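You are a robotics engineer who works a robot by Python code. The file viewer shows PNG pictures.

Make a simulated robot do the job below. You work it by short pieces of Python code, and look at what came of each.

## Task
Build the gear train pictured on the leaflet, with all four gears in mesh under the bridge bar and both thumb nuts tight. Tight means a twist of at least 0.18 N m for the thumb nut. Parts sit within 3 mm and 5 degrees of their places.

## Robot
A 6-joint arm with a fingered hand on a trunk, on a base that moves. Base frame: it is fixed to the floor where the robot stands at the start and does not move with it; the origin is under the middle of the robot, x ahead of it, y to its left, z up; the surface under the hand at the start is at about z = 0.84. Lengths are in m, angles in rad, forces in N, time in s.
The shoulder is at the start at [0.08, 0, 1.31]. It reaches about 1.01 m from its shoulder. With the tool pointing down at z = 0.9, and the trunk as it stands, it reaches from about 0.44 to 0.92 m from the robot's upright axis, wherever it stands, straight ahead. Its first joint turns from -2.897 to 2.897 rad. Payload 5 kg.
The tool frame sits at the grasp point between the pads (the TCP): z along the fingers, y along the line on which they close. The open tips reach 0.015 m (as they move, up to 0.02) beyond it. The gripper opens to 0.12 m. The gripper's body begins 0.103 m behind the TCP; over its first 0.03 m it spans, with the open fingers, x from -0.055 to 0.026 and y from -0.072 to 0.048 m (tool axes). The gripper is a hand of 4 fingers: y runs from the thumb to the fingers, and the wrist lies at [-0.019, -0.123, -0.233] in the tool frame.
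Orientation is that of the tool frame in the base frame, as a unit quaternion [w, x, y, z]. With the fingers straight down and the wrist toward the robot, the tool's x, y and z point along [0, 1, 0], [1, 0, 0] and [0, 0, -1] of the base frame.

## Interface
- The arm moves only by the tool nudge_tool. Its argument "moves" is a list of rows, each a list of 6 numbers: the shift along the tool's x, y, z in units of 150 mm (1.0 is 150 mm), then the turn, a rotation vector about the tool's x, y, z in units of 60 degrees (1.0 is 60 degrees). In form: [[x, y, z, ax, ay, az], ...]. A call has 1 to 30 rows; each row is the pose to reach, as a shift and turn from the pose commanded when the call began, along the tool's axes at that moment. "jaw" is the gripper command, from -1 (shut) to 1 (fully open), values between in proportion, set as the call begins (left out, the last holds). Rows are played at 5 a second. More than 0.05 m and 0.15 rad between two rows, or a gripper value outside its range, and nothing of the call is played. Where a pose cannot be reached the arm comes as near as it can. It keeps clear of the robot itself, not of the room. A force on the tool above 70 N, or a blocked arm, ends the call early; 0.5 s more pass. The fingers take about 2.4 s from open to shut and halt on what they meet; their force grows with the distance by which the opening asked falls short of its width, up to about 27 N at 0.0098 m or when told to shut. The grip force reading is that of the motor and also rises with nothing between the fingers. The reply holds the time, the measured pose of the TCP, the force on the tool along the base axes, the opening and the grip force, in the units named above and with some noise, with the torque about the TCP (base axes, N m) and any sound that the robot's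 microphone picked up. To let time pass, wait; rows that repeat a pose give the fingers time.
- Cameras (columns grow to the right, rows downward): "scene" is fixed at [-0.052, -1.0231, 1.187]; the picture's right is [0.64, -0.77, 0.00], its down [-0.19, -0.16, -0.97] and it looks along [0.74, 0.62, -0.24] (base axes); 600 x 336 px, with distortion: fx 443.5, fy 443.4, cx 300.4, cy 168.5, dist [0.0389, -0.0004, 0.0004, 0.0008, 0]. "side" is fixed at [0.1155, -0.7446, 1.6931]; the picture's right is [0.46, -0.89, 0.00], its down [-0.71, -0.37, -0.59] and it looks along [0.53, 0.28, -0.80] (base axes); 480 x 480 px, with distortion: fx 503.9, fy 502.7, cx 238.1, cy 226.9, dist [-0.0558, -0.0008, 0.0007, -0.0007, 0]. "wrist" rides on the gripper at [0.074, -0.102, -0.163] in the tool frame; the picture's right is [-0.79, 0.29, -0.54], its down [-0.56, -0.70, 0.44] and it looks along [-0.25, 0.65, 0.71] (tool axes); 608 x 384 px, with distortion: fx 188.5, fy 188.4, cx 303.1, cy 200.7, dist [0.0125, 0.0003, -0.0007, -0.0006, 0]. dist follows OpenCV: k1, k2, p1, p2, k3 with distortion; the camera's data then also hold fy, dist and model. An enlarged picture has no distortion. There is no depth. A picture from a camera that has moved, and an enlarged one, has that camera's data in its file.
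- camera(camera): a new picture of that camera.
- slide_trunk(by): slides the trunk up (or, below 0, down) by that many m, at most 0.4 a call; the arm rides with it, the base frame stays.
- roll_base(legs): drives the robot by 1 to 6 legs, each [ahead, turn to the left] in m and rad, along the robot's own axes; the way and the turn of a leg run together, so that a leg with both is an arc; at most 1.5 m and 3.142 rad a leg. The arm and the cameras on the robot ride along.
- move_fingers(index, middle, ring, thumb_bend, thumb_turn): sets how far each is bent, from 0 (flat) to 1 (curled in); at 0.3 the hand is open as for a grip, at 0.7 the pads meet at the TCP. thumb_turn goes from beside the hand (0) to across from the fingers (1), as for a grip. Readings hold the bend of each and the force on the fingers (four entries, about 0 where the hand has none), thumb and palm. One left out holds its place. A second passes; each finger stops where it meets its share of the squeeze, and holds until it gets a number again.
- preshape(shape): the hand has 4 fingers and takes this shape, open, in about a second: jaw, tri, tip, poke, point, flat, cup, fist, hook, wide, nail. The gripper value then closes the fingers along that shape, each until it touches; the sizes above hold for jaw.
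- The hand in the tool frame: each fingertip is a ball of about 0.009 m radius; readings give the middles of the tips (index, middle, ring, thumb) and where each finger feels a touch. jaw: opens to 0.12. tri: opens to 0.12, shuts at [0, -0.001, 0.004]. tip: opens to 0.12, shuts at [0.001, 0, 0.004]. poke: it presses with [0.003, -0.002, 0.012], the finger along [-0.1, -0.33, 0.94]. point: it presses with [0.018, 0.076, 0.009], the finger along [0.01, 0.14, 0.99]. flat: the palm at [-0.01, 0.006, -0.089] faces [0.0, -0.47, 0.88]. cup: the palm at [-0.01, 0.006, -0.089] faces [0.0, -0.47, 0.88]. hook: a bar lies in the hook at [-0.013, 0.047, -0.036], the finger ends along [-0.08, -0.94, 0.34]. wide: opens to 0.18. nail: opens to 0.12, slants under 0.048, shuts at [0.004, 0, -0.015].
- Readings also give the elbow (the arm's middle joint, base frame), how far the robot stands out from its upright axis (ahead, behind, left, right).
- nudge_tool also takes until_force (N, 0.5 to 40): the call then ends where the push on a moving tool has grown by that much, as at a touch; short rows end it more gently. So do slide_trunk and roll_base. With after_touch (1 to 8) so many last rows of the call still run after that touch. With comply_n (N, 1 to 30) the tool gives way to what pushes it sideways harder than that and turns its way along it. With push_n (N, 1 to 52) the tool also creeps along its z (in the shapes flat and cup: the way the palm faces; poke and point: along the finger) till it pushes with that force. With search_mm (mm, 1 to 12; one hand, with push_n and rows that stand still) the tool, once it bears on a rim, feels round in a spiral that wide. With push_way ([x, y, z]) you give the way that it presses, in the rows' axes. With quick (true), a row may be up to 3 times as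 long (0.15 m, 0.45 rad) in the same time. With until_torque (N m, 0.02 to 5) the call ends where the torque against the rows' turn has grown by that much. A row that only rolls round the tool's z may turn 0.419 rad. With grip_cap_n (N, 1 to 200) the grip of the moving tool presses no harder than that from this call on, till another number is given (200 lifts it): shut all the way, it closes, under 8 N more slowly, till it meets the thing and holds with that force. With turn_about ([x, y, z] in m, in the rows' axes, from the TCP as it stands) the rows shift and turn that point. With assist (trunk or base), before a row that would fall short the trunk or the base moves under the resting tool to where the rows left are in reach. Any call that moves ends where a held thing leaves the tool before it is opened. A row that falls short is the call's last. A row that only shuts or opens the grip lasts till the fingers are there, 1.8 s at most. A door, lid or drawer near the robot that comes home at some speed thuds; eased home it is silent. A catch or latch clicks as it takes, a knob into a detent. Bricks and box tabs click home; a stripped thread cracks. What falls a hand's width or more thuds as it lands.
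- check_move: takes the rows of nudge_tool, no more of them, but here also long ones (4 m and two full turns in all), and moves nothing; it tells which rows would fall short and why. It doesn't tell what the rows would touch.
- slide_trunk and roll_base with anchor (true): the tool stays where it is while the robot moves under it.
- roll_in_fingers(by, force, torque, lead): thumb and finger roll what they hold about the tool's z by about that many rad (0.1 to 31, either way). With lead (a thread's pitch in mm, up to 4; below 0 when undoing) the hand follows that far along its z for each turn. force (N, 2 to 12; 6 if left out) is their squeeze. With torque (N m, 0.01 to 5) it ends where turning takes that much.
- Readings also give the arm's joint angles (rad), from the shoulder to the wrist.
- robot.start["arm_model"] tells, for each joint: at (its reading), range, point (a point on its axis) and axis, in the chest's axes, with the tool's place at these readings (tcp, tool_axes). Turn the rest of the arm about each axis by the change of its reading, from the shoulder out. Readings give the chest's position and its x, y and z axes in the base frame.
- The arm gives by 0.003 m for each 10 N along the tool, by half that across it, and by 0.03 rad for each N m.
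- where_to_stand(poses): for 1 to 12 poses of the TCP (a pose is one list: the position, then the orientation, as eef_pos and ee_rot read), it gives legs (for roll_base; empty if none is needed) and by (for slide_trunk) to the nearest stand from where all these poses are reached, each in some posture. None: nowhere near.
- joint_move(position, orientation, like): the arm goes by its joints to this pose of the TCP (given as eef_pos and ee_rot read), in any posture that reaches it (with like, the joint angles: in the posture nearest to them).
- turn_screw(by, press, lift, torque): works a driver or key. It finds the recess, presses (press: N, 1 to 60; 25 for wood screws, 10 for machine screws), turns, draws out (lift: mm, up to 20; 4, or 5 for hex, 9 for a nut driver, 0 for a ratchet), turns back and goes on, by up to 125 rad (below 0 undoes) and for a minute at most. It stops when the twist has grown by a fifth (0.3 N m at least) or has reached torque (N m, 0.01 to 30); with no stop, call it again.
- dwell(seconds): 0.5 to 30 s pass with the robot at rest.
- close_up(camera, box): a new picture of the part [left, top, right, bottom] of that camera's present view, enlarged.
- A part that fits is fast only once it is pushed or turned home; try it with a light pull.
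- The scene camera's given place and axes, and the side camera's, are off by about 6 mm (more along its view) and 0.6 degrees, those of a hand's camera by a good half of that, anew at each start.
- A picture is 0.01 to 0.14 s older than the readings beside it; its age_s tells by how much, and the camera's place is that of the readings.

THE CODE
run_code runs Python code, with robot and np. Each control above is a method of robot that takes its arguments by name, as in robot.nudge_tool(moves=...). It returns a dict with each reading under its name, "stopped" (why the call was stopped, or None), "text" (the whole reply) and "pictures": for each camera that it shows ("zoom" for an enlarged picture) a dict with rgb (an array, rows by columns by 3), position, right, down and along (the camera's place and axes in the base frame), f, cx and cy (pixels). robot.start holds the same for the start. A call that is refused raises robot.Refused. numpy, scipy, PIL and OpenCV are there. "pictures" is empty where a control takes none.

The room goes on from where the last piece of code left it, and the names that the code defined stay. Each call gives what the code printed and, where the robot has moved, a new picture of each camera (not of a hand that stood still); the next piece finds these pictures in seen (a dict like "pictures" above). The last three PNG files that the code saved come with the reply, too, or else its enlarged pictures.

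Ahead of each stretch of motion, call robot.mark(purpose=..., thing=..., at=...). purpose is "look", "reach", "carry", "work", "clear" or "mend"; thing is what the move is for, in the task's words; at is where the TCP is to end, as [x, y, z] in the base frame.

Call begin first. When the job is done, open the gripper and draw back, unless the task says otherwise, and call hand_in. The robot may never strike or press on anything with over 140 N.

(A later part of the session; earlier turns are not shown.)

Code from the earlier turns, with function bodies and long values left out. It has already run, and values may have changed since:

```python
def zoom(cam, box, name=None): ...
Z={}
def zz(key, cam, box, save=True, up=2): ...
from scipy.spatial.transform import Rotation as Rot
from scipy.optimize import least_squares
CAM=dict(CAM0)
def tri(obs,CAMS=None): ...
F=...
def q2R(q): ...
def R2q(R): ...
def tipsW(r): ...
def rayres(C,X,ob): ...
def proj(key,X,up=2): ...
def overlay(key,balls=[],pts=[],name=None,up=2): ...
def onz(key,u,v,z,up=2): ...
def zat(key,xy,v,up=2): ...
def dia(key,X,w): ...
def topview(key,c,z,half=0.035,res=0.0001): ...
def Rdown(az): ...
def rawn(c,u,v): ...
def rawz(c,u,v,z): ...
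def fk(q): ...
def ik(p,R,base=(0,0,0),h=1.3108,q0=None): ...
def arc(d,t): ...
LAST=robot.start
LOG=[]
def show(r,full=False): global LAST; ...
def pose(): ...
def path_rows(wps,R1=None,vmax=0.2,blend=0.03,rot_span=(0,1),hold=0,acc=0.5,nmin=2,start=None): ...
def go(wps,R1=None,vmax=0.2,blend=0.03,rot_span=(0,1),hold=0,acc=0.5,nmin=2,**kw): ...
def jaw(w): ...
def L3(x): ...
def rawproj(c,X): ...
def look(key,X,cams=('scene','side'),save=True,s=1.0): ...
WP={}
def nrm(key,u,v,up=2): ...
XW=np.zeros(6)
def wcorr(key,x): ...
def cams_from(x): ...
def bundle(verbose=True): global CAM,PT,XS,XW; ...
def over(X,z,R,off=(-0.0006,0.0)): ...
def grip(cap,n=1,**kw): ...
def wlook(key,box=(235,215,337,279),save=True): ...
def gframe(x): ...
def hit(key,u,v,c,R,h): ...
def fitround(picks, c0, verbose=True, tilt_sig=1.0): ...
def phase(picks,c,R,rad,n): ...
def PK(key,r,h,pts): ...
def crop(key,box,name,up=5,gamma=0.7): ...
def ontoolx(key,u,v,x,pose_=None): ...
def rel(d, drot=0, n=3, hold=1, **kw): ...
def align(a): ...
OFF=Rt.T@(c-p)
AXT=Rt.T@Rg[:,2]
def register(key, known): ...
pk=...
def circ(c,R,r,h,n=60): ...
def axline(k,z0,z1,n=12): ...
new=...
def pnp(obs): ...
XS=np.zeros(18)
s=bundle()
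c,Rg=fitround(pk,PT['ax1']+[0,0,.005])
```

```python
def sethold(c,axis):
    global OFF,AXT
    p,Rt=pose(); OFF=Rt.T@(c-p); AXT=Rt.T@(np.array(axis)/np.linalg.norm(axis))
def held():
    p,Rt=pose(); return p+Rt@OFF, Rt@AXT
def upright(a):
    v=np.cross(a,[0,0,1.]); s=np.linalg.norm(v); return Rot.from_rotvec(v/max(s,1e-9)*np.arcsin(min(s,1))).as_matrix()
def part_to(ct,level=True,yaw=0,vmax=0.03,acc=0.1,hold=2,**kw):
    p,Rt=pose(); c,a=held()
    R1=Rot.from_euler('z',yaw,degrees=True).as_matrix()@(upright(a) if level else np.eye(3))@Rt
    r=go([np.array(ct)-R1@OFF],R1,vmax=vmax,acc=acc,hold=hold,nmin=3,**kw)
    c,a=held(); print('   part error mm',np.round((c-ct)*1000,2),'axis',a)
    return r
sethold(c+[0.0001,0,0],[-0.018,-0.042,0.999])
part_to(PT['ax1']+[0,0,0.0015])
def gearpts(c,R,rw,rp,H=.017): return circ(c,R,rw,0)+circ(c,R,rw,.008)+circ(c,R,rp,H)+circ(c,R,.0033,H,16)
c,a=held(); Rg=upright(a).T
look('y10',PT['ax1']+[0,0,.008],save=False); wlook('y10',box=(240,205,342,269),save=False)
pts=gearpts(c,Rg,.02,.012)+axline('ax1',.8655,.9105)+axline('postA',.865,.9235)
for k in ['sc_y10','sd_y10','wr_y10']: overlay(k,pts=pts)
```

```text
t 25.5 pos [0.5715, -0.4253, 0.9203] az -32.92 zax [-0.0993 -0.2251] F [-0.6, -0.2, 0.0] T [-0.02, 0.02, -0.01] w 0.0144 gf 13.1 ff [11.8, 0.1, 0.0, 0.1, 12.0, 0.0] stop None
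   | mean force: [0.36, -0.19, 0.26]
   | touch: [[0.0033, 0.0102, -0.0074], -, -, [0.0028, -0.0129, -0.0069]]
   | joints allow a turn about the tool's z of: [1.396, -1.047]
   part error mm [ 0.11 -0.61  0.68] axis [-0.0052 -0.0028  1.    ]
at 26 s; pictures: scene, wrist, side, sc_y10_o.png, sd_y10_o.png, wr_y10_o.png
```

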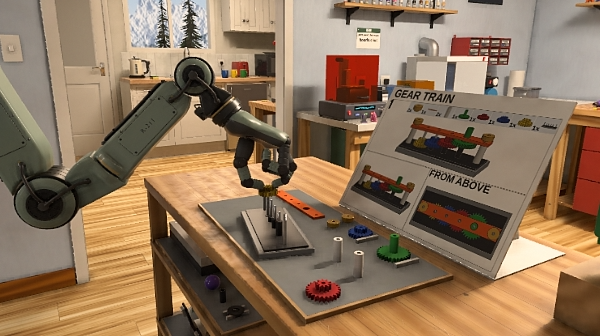

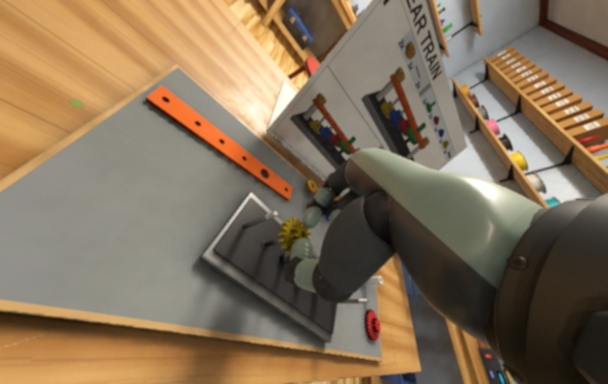

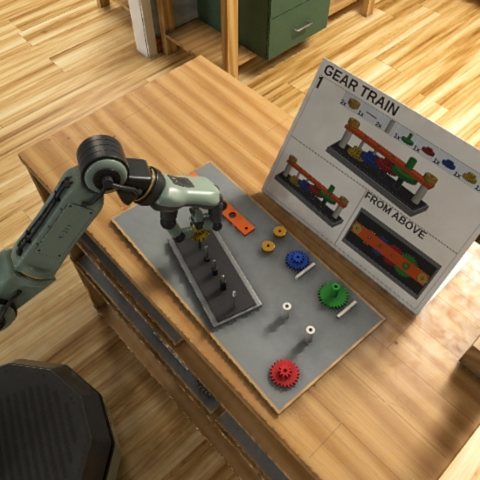

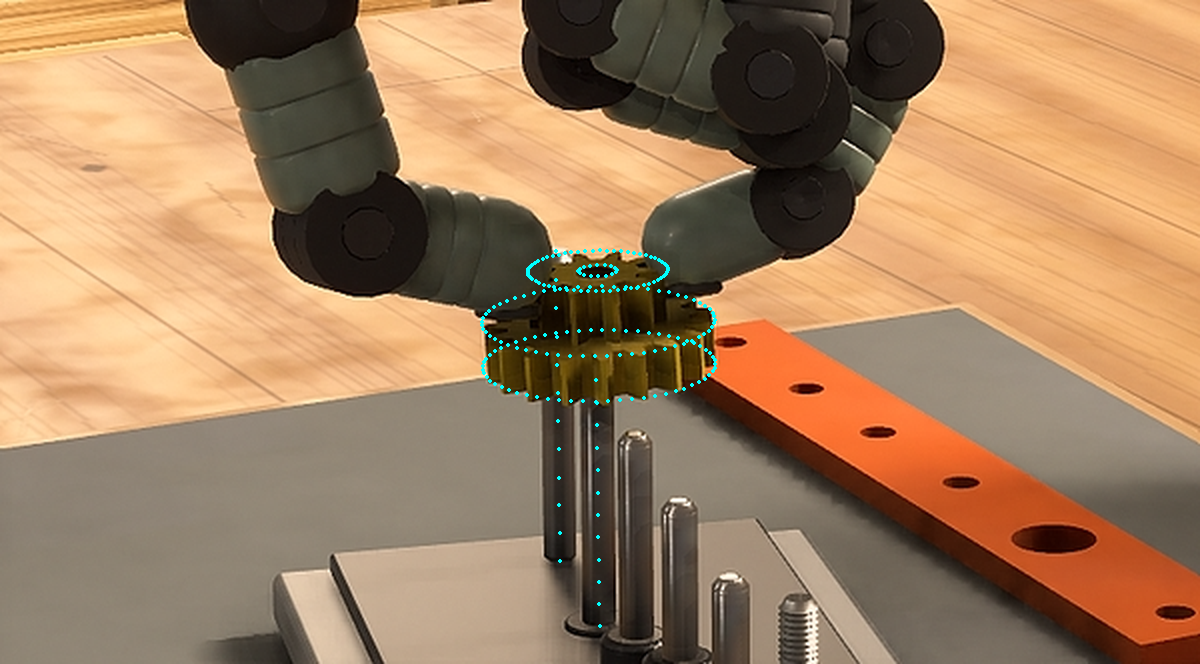

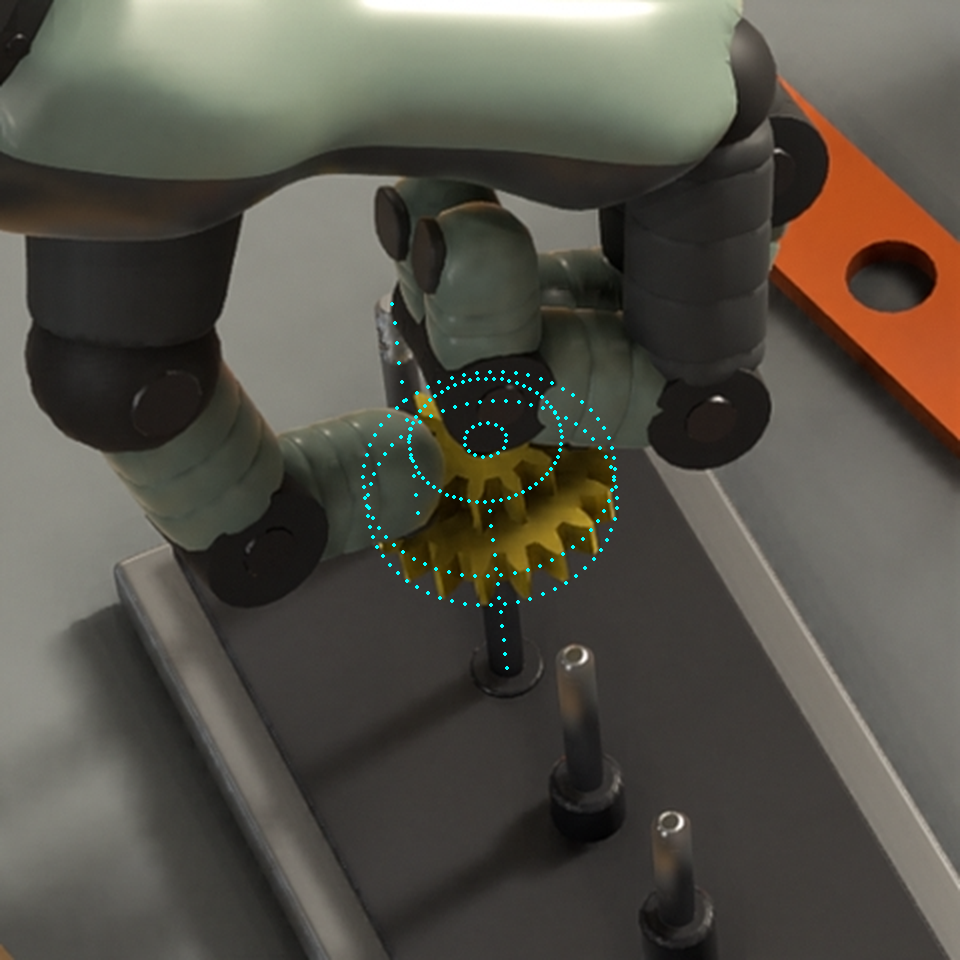

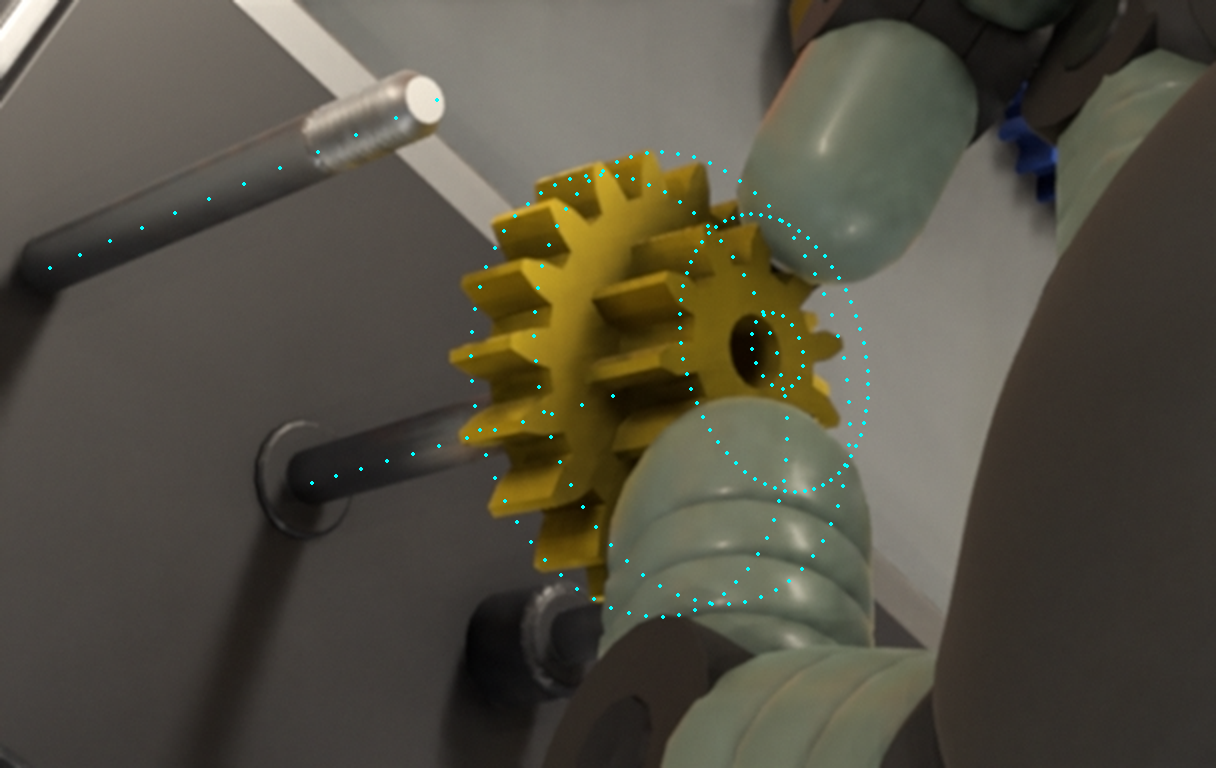

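```python
register('wr_y10',[(PT['postA'],(425,100)),(np.r_[PT['ax1'][:2],0.8662],(303,478))])
pk=PK('wr_y10',0,.017,[(754,350)])+PK('sc_y10',0,.017,[(597,270)])+PK('wr_y10',.012,.017,[(666,271),(661,359),(843,345),(837,423)])\
 +PK('wr_y10',.02,.008,[(649,152),(599,163),(553,199),(521,259),(511,336),(523,417)])+PK('wr_y10',.02,0,[(535,189),(492,224),(462,283),(449,357),(461,436),(490,511),(536,567)])\
 +PK('sc_y10',.02,0,[(602,403),(565,403),(639,400),(531,398),(673,392),(503,388),(699,380)])+PK('sd_y10',.02,0,[(481,603),(525,599),(440,594),(565,582),(596,553),(405,575),(613,518)])
c2,Rg2=fitround(pk,PT['ax1']+[0,0,.002]);print('error to axle',(c2-PT['ax1'])*1000)
c3,Rg3=fitround([q for q in pk if not q[0].startswith('wr')],PT['ax1']+[0,0,.005],tilt_sig=0.02);print('error to axle',(c3-PT['ax1'])*1000)
p,Rt=pose(); print(Rt.T@(WP['wr_y10'][0]-p))
```

```text
reg [-0.3956 -0.6031  1.039 ] [-0.15 -0.16  0.19  0.17]
bottom centre [ 0.5748 -0.4166  0.9131] axis [-0.0098  0.0047  0.9999] tilt deg 0.62 rms 0.27
 in tool [ 0.0105 -0.0022  0.0047] [-0.2442  0.0294 -0.9693]
error to axle [ 0.2675 -0.2107  1.8888]
bottom centre [ 0.5754 -0.4167  0.9134] axis [-0.041  -0.0093  0.9991] tilt deg 2.41 rms 0.13
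 in tool [ 0.0107 -0.0017  0.0043] [-0.2721  0.0108 -0.9622]
error to axle [ 0.8325 -0.2717  2.2497]
[ 0.0739 -0.1025 -0.1613]
at 26 s; pictures: none, as the robot has not moved
```

```python
def down(dz,steps=None,dxy=(0,0),force=4,**kw):
    p,Rt=pose()
    if steps is None:
        steps=[0.001,0.0025,0.0045,0.007]
        while steps[-1]<dz-0.007: steps.append(steps[-1]+0.0048)
        steps=[s for s in steps if s<dz-0.003]+[dz-0.002,dz-0.0007,dz]
    rows=[list(Rt.T@np.array([dxy[0]*min(1,(i+1)/2),dxy[1]*min(1,(i+1)/2),-s])/0.15)+[0,0,0] for i,s in enumerate(steps)]
    r=show(robot.nudge_tool(moves=rows,until_force=force,**kw)); print('   part at',held()); return r
sethold(c2,Rg2[:,2])
down(0.0475,dxy=(-0.0003,0.0002),force=4)
look('y11',PT['ax1']+[0,0,-.02]); wlook('y11',box=(240,205,342,269))
```

```text
t 27.3 pos [0.5703, -0.4233, 0.9102] az -32.91 zax [-0.0984 -0.2269] F [1.3, 0.4, 0.2] T [0.01, -0.01, 0.01] w 0.0145 gf 12.2 ff [11.8, 0.1, 0.0, 0.0, 11.5, 0.0] stop stopped in row 7: the force on the tool changed by as much as was asked; the commanded pose now lies on the row's line, as far along as the tool got
   | touch: [[0.0037, 0.0101, -0.0071], -, -, [0.0019, -0.0131, -0.0074]]
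   | joints allow a turn about the tool's z of: [1.396, -1.047]
   | stopped in row 7: the force on the tool changed by as much as was asked; the commanded pose now lies on the row's line, as far along as the tool got
   part at (array([ 0.5736, -0.4147,  0.903 ]), array([-0.0108,  0.0064,  0.9999]))
at 27 s; pictures: scene, wrist, side, sc_y11.png, sd_y11.png, wr_y11.png
```

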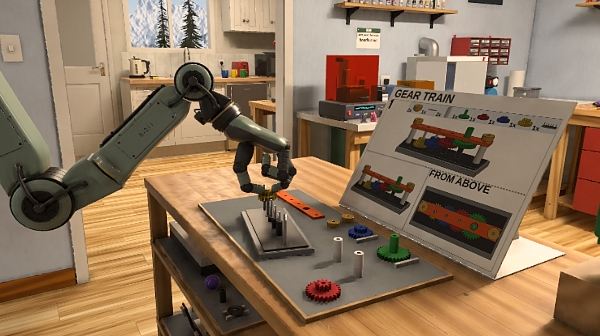

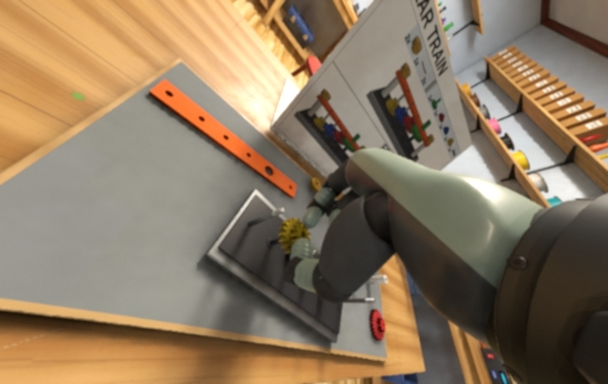

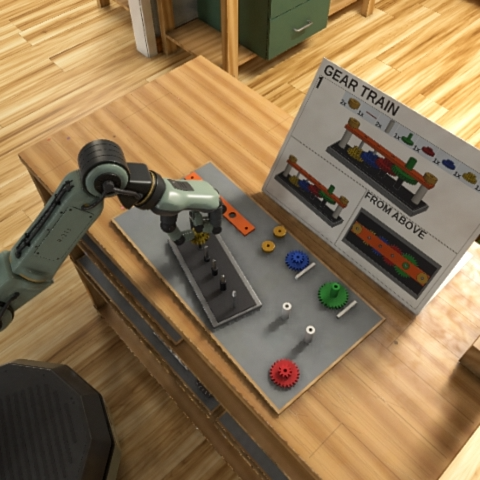

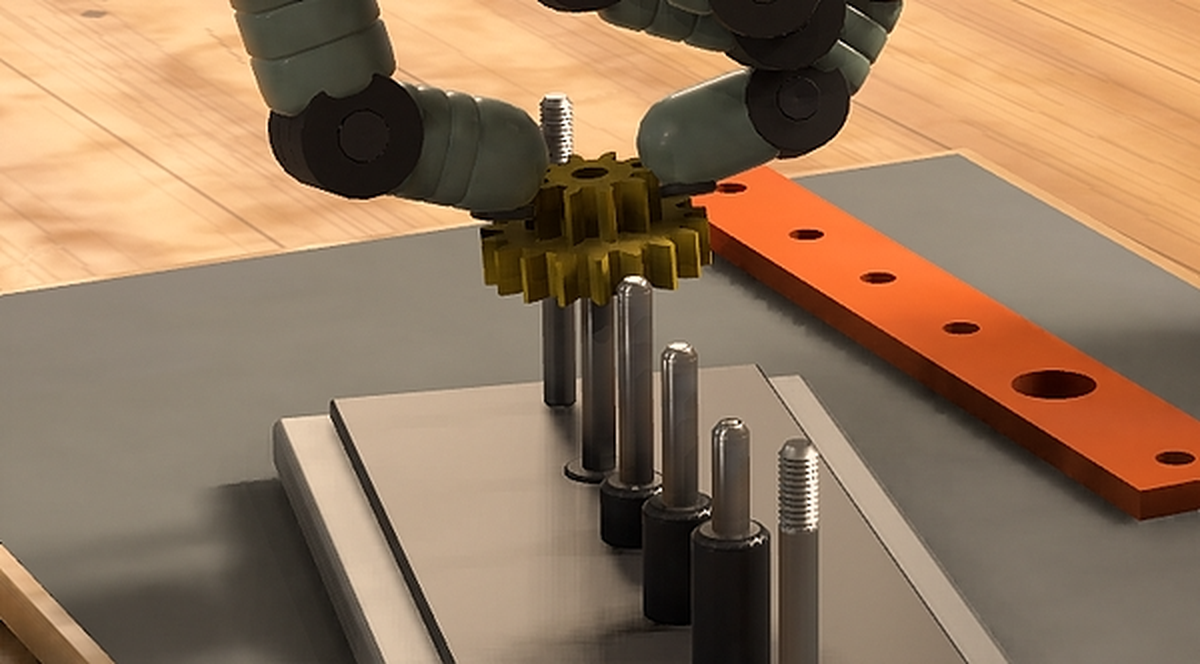

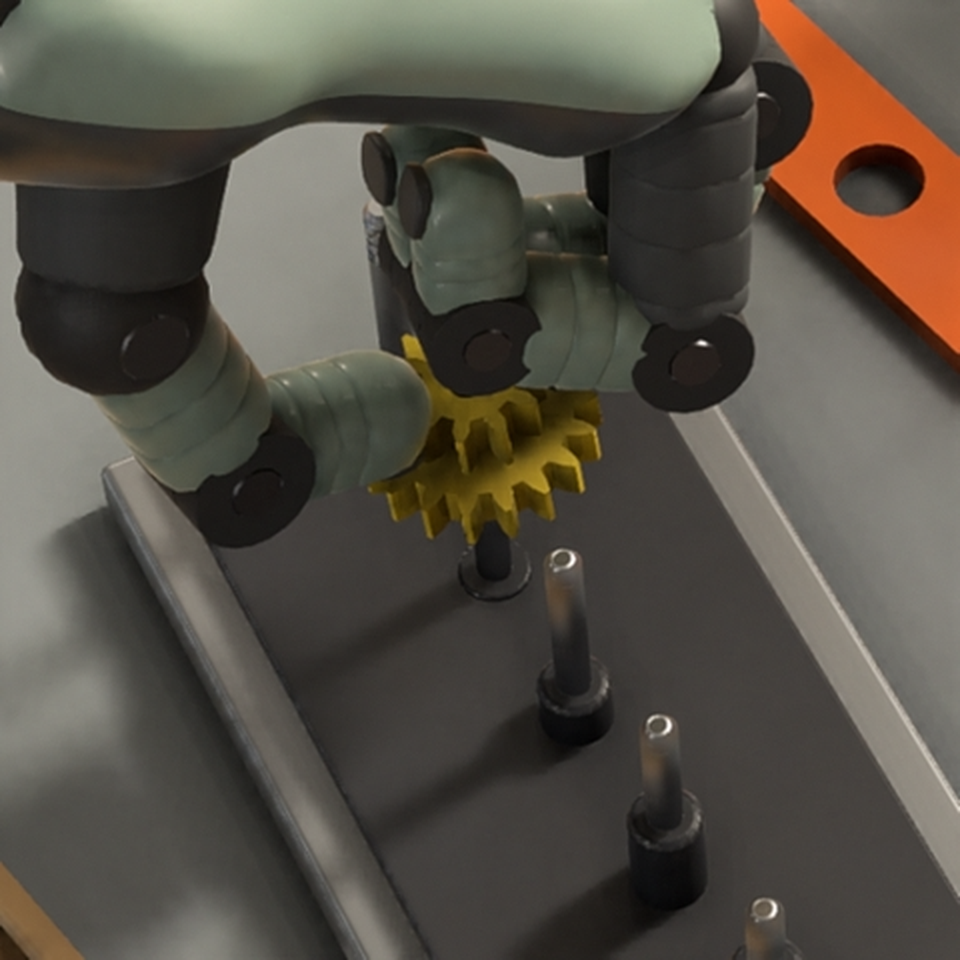

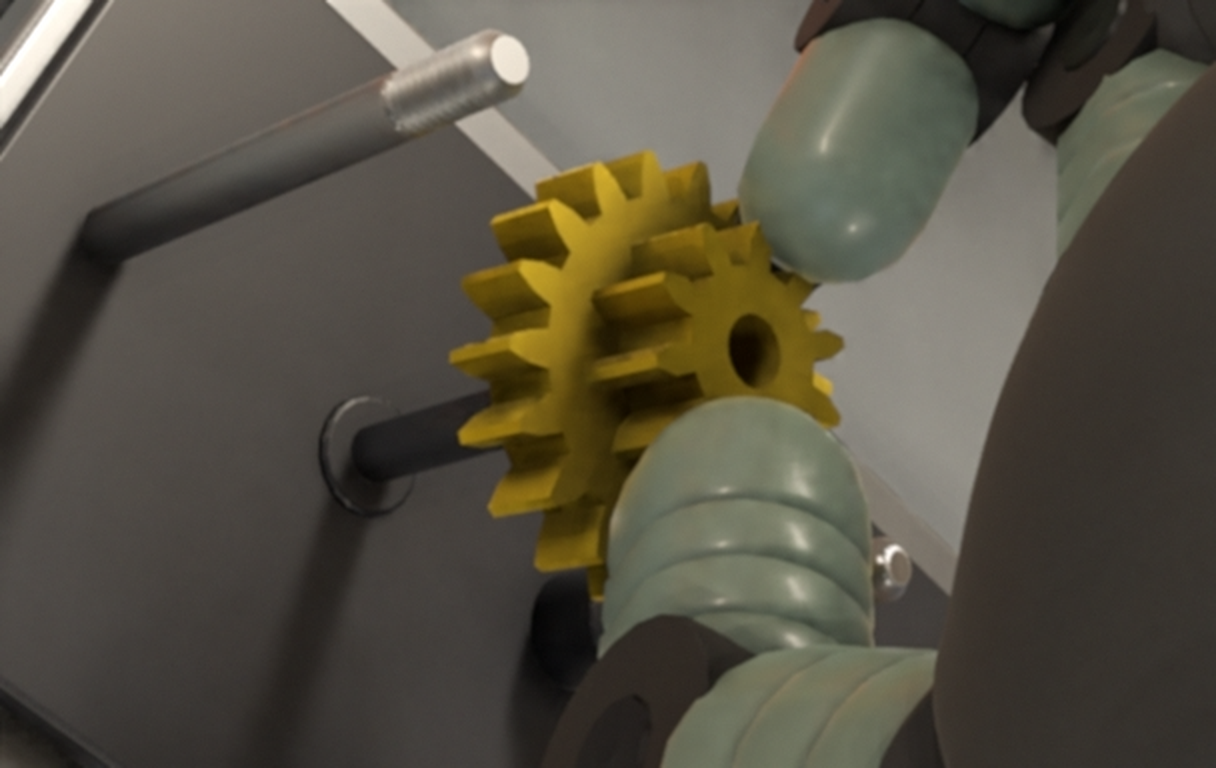

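```python
def down2(dz,dxy=(0,0),rotw=(0,0,0),force=5,v=0.0048,**kw):
    # straight down by dz, with a world shift dxy and world rotation (about the held part) worked in over the first rows
    p,Rt=pose(); c,a=held()
    steps=[0.0005,0.0015,0.004,0.0075]
    while steps[-1]<dz-0.006: steps.append(steps[-1]+v)
    steps=[s for s in steps if s<dz-0.003]+[s for s in [dz-0.002,dz-0.0007,dz] if s>0]
    rows=[]
    for i,s in enumerate(steps):
        f=min(1,(i+1)/min(3,len(steps))); Rw=Rot.from_rotvec(np.array(rotw)*f).as_matrix()
        pn=c+Rw@(p-c)+np.array([dxy[0]*f,dxy[1]*f,-s])
        rows.append(list(Rt.T@(pn-p)/0.15)+list(Rt.T@(np.array(rotw)*f)/(np.pi/3)))
    r=show(robot.nudge_tool(moves=rows,until_force=force,**kw)); print('   part at',held()); return r
down2(0.0375,dxy=(0.0006,-0.001),rotw=np.radians(1.8)*np.array([0.7,0.7,0]),force=6)
look('y12',PT['ax1']+[0,0,-.02]); wlook('y12',box=(240,205,342,269))
```

```text
t 29.9 pos [0.5721, -0.4239, 0.8733] az -32.86 zax [-0.1224 -0.2111] F [1.3, 2.2, 2.3] T [-0.02, 0.02, -0.01] w 0.0152 gf 13.2 ff [11.6, 0.0, 0.0, 0.1, 11.8, 0.1] stop None
   | touch: [[0.0035, 0.0103, -0.0071], -, -, [0.0029, -0.0128, -0.0083]]
   | joints allow a turn about the tool's z of: [1.571, -1.222]
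   part at (array([ 0.5753, -0.4151,  0.8661]), array([ 0.0142, -0.0099,  0.9998]))
at 30 s; pictures: scene, wrist, side, sc_y12.png, sd_y12.png, wr_y12.png
```

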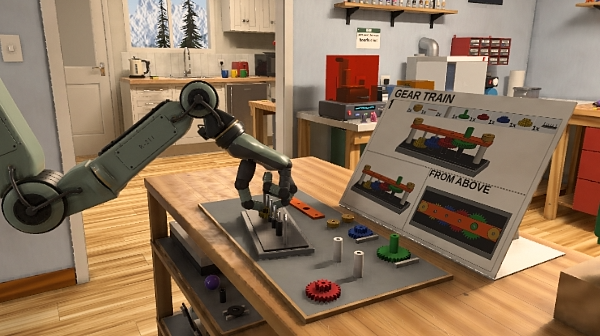

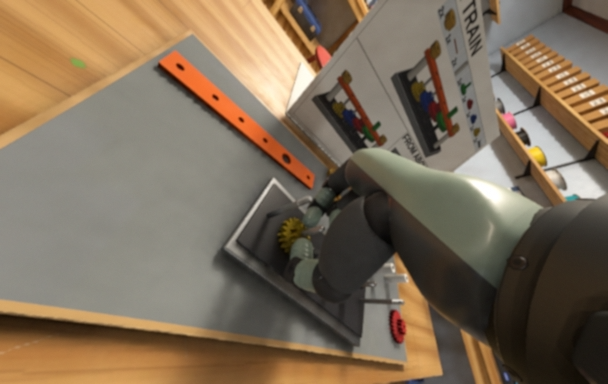

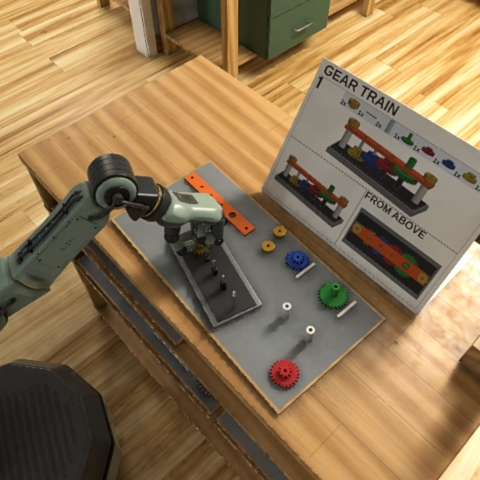

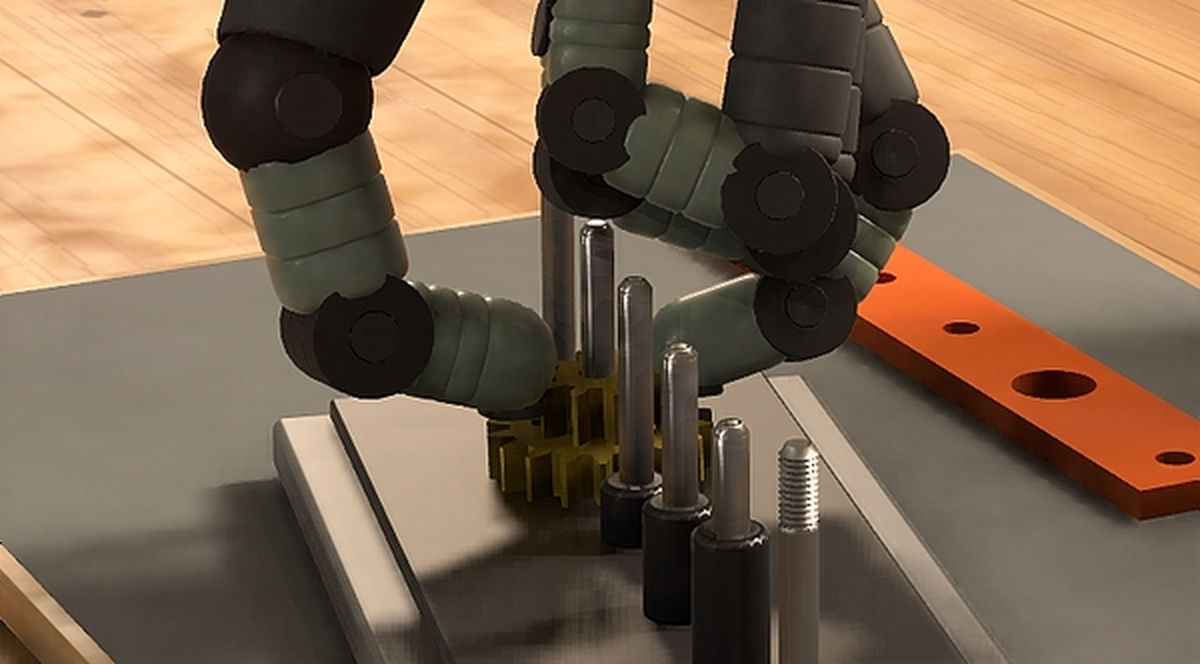

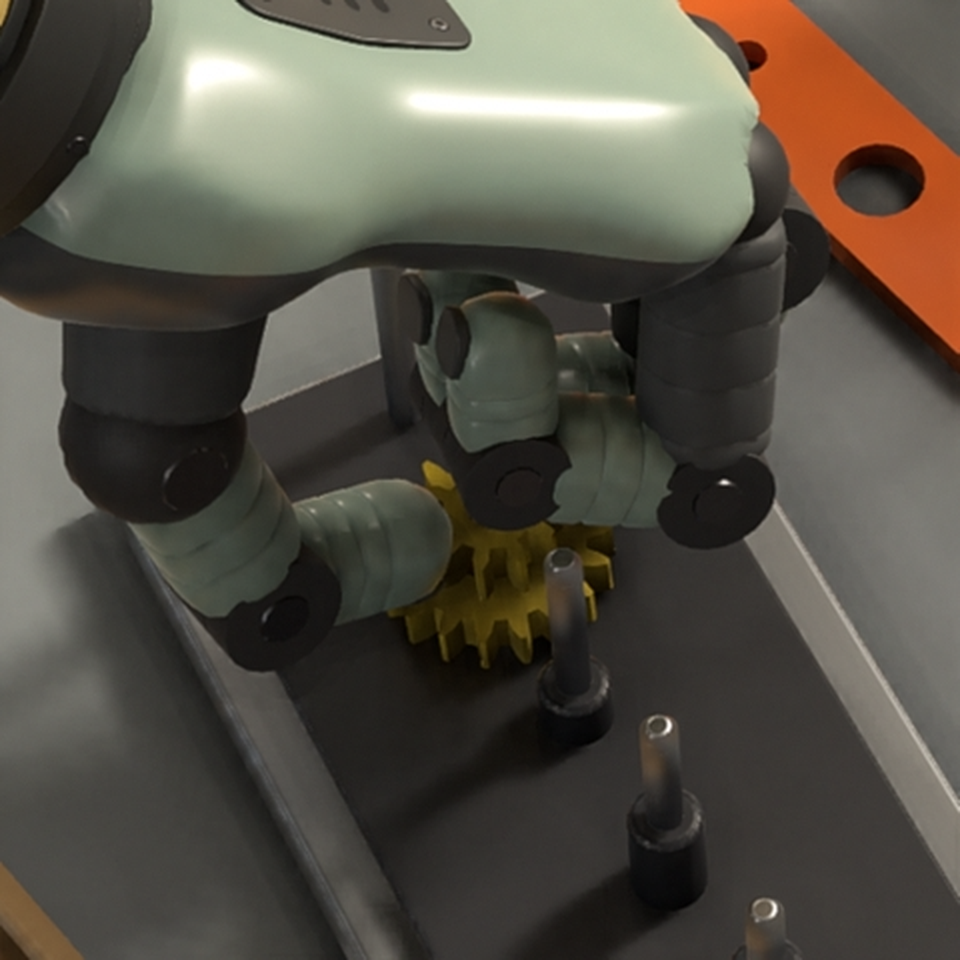

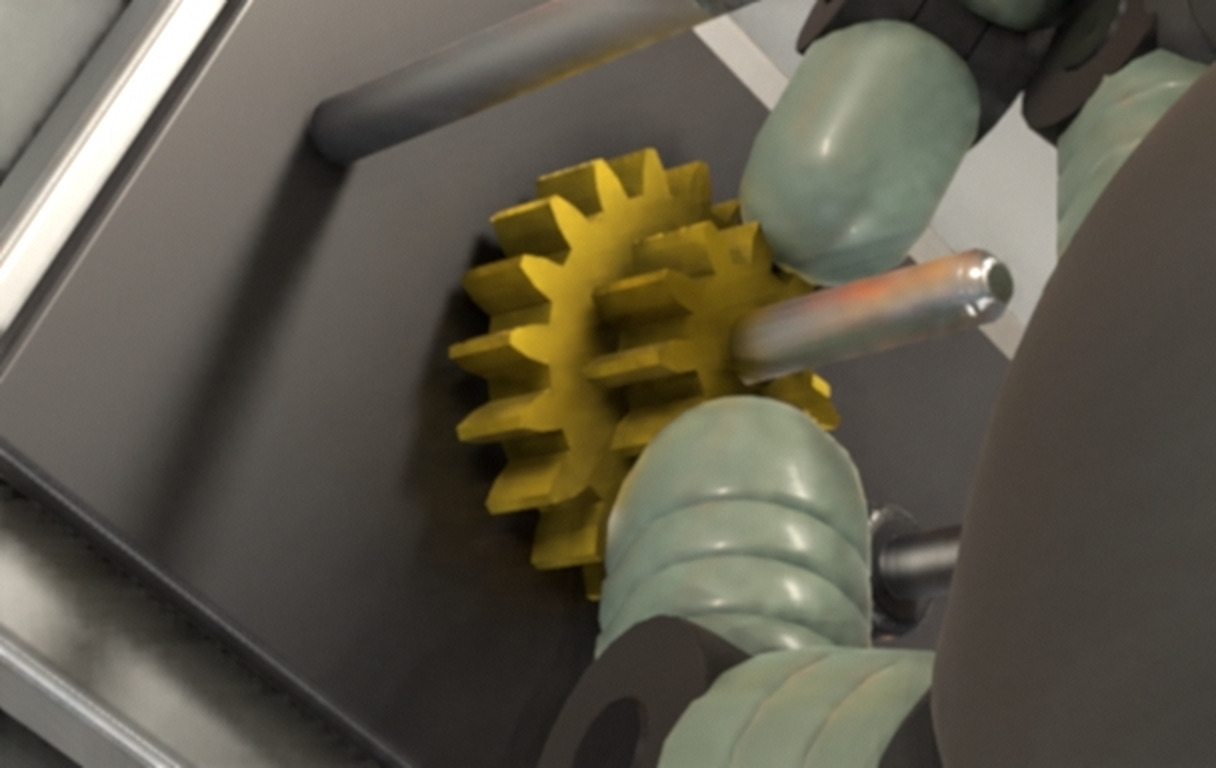

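```python
def go2(pre,wps,R1=None,vmax=0.2,blend=0.03,rot_span=(0,1),hold=0,acc=0.5,**kw):
    rows=[[0.]*6]*pre+path_rows(wps,R1,vmax,blend,rot_span,hold,acc)
    return show(robot.nudge_tool(moves=rows,**kw))
p,Rt=pose()
robot.mark(purpose='clear',thing='yellow gear',at=L3([p[0],p[1],0.93]))
R=Rdown(-28.5); t=over(PT['blue'],0.8545,R,(0.0039,0.0))
rows=[[0.]*6]*2+path_rows([[p[0],p[1],0.945]],None,vmax=0.15,acc=0.3)
show(robot.nudge_tool(moves=rows,jaw=jaw(0.036)))
robot.mark(purpose='reach',thing='blue gear',at=L3(t))
go([[t[0],t[1],0.945],t],R,blend=0.06,rot_span=(0,0.7),hold=2,acc=0.3)
p,Rt=pose(); print(LAST['fingertips'],Rt.T@(PT['blue']-p))
look('b1',PT['blue'],cams=['scene']); wlook('b1',box=(245,195,347,259)); look('b1y',PT['ax1']+[0,0,-.025],cams=['side'])
```

```text
t 32.8 pos [0.5716, -0.4255, 0.9449] az -32.90 zax [-0.1253 -0.206 ] F [0.0, -0.4, 0.4] T [-0.01, -0.03, 0.01] w 0.0355 gf 0.0 ff [0.1, 0.0, 0.0, 0.1, 0.0, 0.0] stop None
   | joints allow a turn about the tool's z of: [1.396, -0.873]
t 35.2 pos [0.6415, -0.6044, 0.8545] az -28.56 zax [-0.0034 -0.002 ] F [0.1, 0.3, 0.4] T [0.0, -0.02, 0.02] w 0.0355 gf 0.0 ff [0.0, 0.0, 0.0, 0.0, 0.0, 0.1] stop None
   | mean force: [0.0, 0.13, -0.69]
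   | joints allow a turn about the tool's z of: [1.745, -0.873]
[[0.0028, 0.0274, -0.0151], [-0.0115, -0.0039, -0.056], [-0.0334, -0.008, -0.0656], [0.0036, -0.028, -0.0152]] [ 0.0076 -0.0007 -0.0119]
at 35 s; pictures: scene, wrist, side, sc_b1.png, wr_b1.png, sd_b1y.png
```

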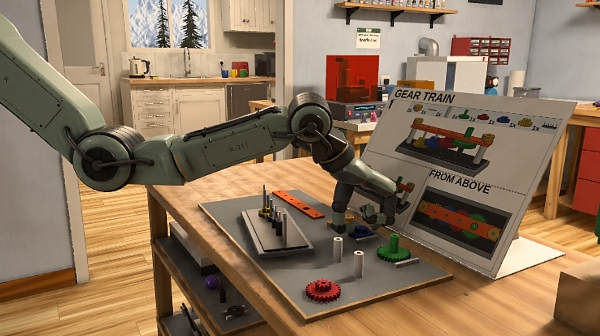

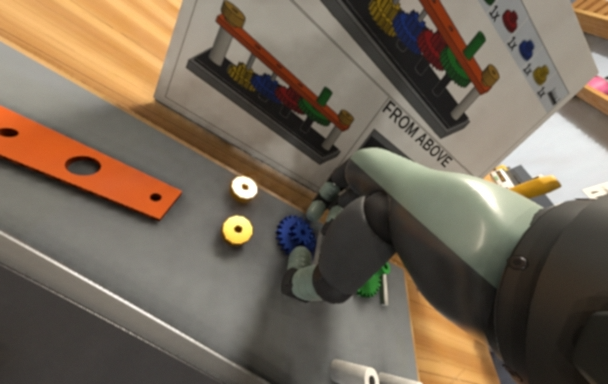

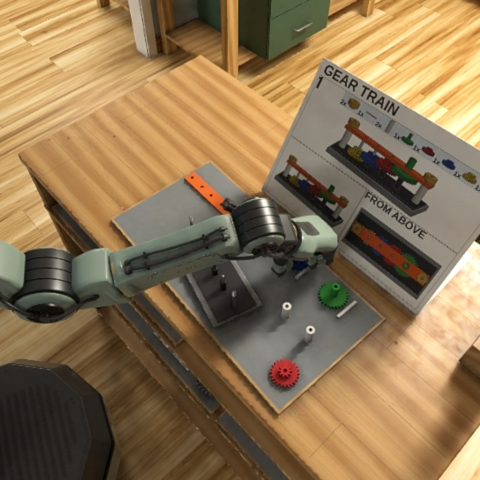

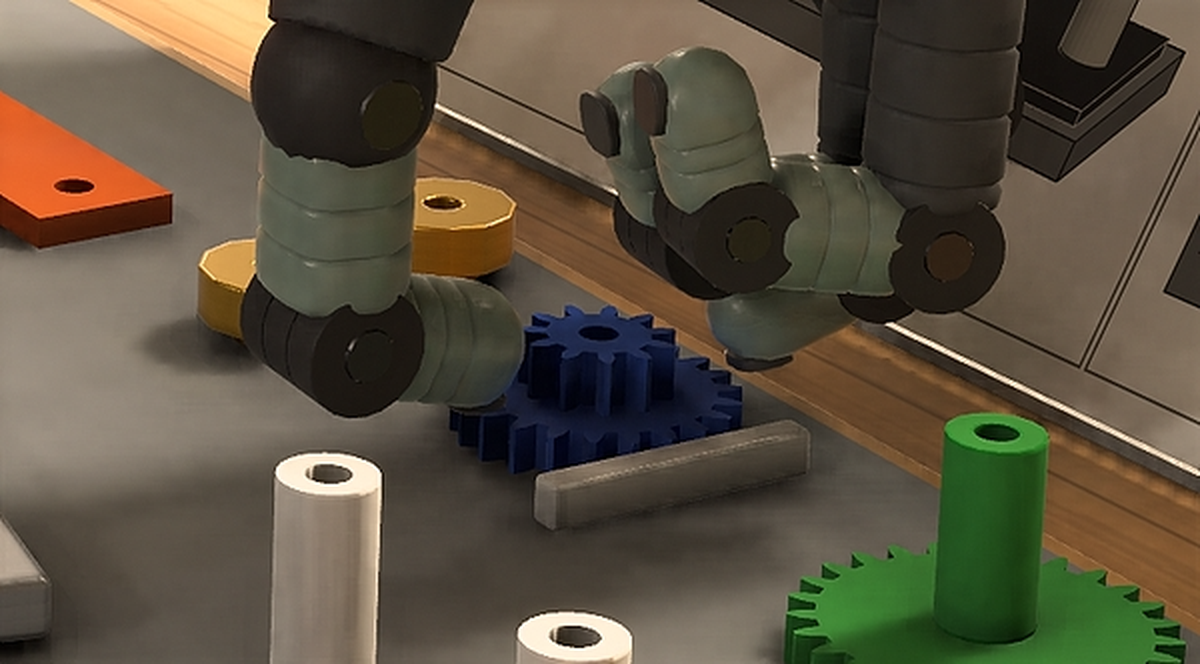

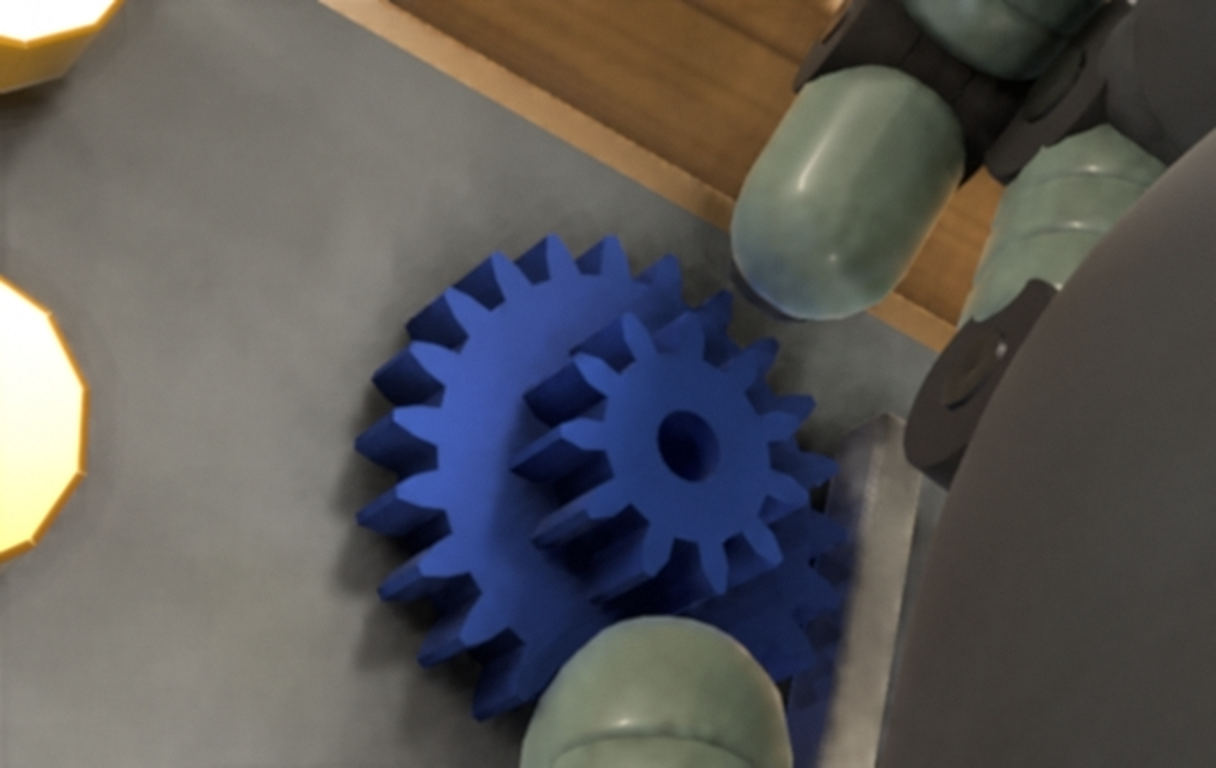

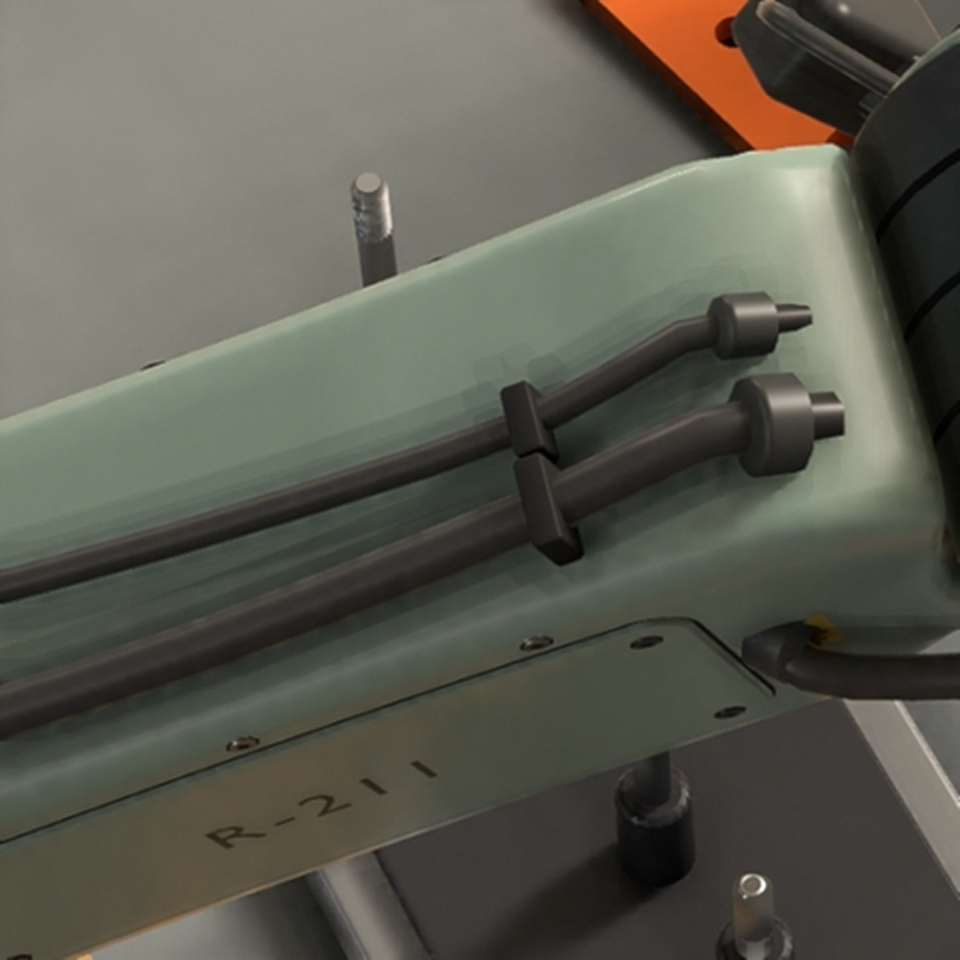

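```python
import re
def parse(t):
    g=lambda k: eval(re.search(k+r': (\[.*\])',t).group(1))
    return np.array(g('eef_pos')),q2R(g('ee_rot'))
p1,R1_=parse(LOG[2])
CT=(R1_.T@(CAM['wr_y1'][0]-p1),R1_.T@CAM['wr_y1'][1]); print(CT[0])
def wtool(key,u,v,z):
    _,n=nrm(key,u,v); d=CT[1]@np.array([n[0],n[1],1]); return CT[0]+d*(z-CT[0][2])/d[2]
print('y6',wtool('wr_y6',737,448,-0.0147),'eef said 0.0041 0.0014')
print('y5',wtool('wr_y5',727,500,-0.0116),'eef said 0.0025 -0.0035')
print('b1',wtool('wr_b1',688,446,-0.0119),'eef said 0.0076 -0.0007')
print('y8',wtool('wr_y8',701,469,-0.0114),'0.0049 -0.0015')
p,Rt=pose(); print(Rt.T@(WP['wr_b1'][0]-p))
```

```text
[ 0.074  -0.1047 -0.1666]
y6 [ 0.0033  0.0009 -0.0147] eef said 0.0041 0.0014
y5 [ 0.0012 -0.002  -0.0116] eef said 0.0025 -0.0035
b1 [ 0.0065  0.0002 -0.0119] eef said 0.0076 -0.0007
y8 [ 0.0044 -0.0007 -0.0114] 0.0049 -0.0015
[ 0.073  -0.1026 -0.1631]
at 35 s; pictures: none, as the robot has not moved
```

```python
rel([0.0024,0.0,0.003],n=3,hold=1,jaw=jaw(0.031))
wlook('b2',box=(245,195,347,259),save=False)
p,Rt=pose(); e=Rt.T@(PT['blue']-p); print(e,LAST['fingertips'])
if abs(e[0]-0.0052)<0.0015:
    show(robot.nudge_tool(moves=[[0]*6]*2,push_n=2))
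    show(robot.nudge_tool(moves=[[0]*6]*5,push_n=2,jaw=-1,grip_cap_n=9))
print(LAST['fingertips'])
look('b3',PT['blue'],cams=['scene']); wlook('b3',box=(245,195,347,259))
```

```text
t 36.4 pos [0.6429, -0.6007, 0.8508] az -28.56 zax [-0.0041 -0.0048] F [0.5, 0.3, 1.6] T [0.0, -0.01, -0.02] w 0.0299 gf 0.1 ff [1.4, 0.1, 0.0, 0.0, 0.1, 0.1] stop None
   | touch: [[0.0064, 0.0188, -0.0059], -, -, -]
   | joints allow a turn about the tool's z of: [1.745, -0.873]
[ 0.0036 -0.0001 -0.0156] [[0.0044, 0.0241, -0.0158], [-0.0125, -0.0039, -0.0545], [-0.0331, -0.0084, -0.0649], [0.0024, -0.0258, -0.0154]]
[[0.0044, 0.0241, -0.0158], [-0.0125, -0.0039, -0.0545], [-0.0331, -0.0084, -0.0649], [0.0024, -0.0258, -0.0154]]
at 36 s; pictures: scene, wrist, side, sc_b3.png, wr_b3.png
```

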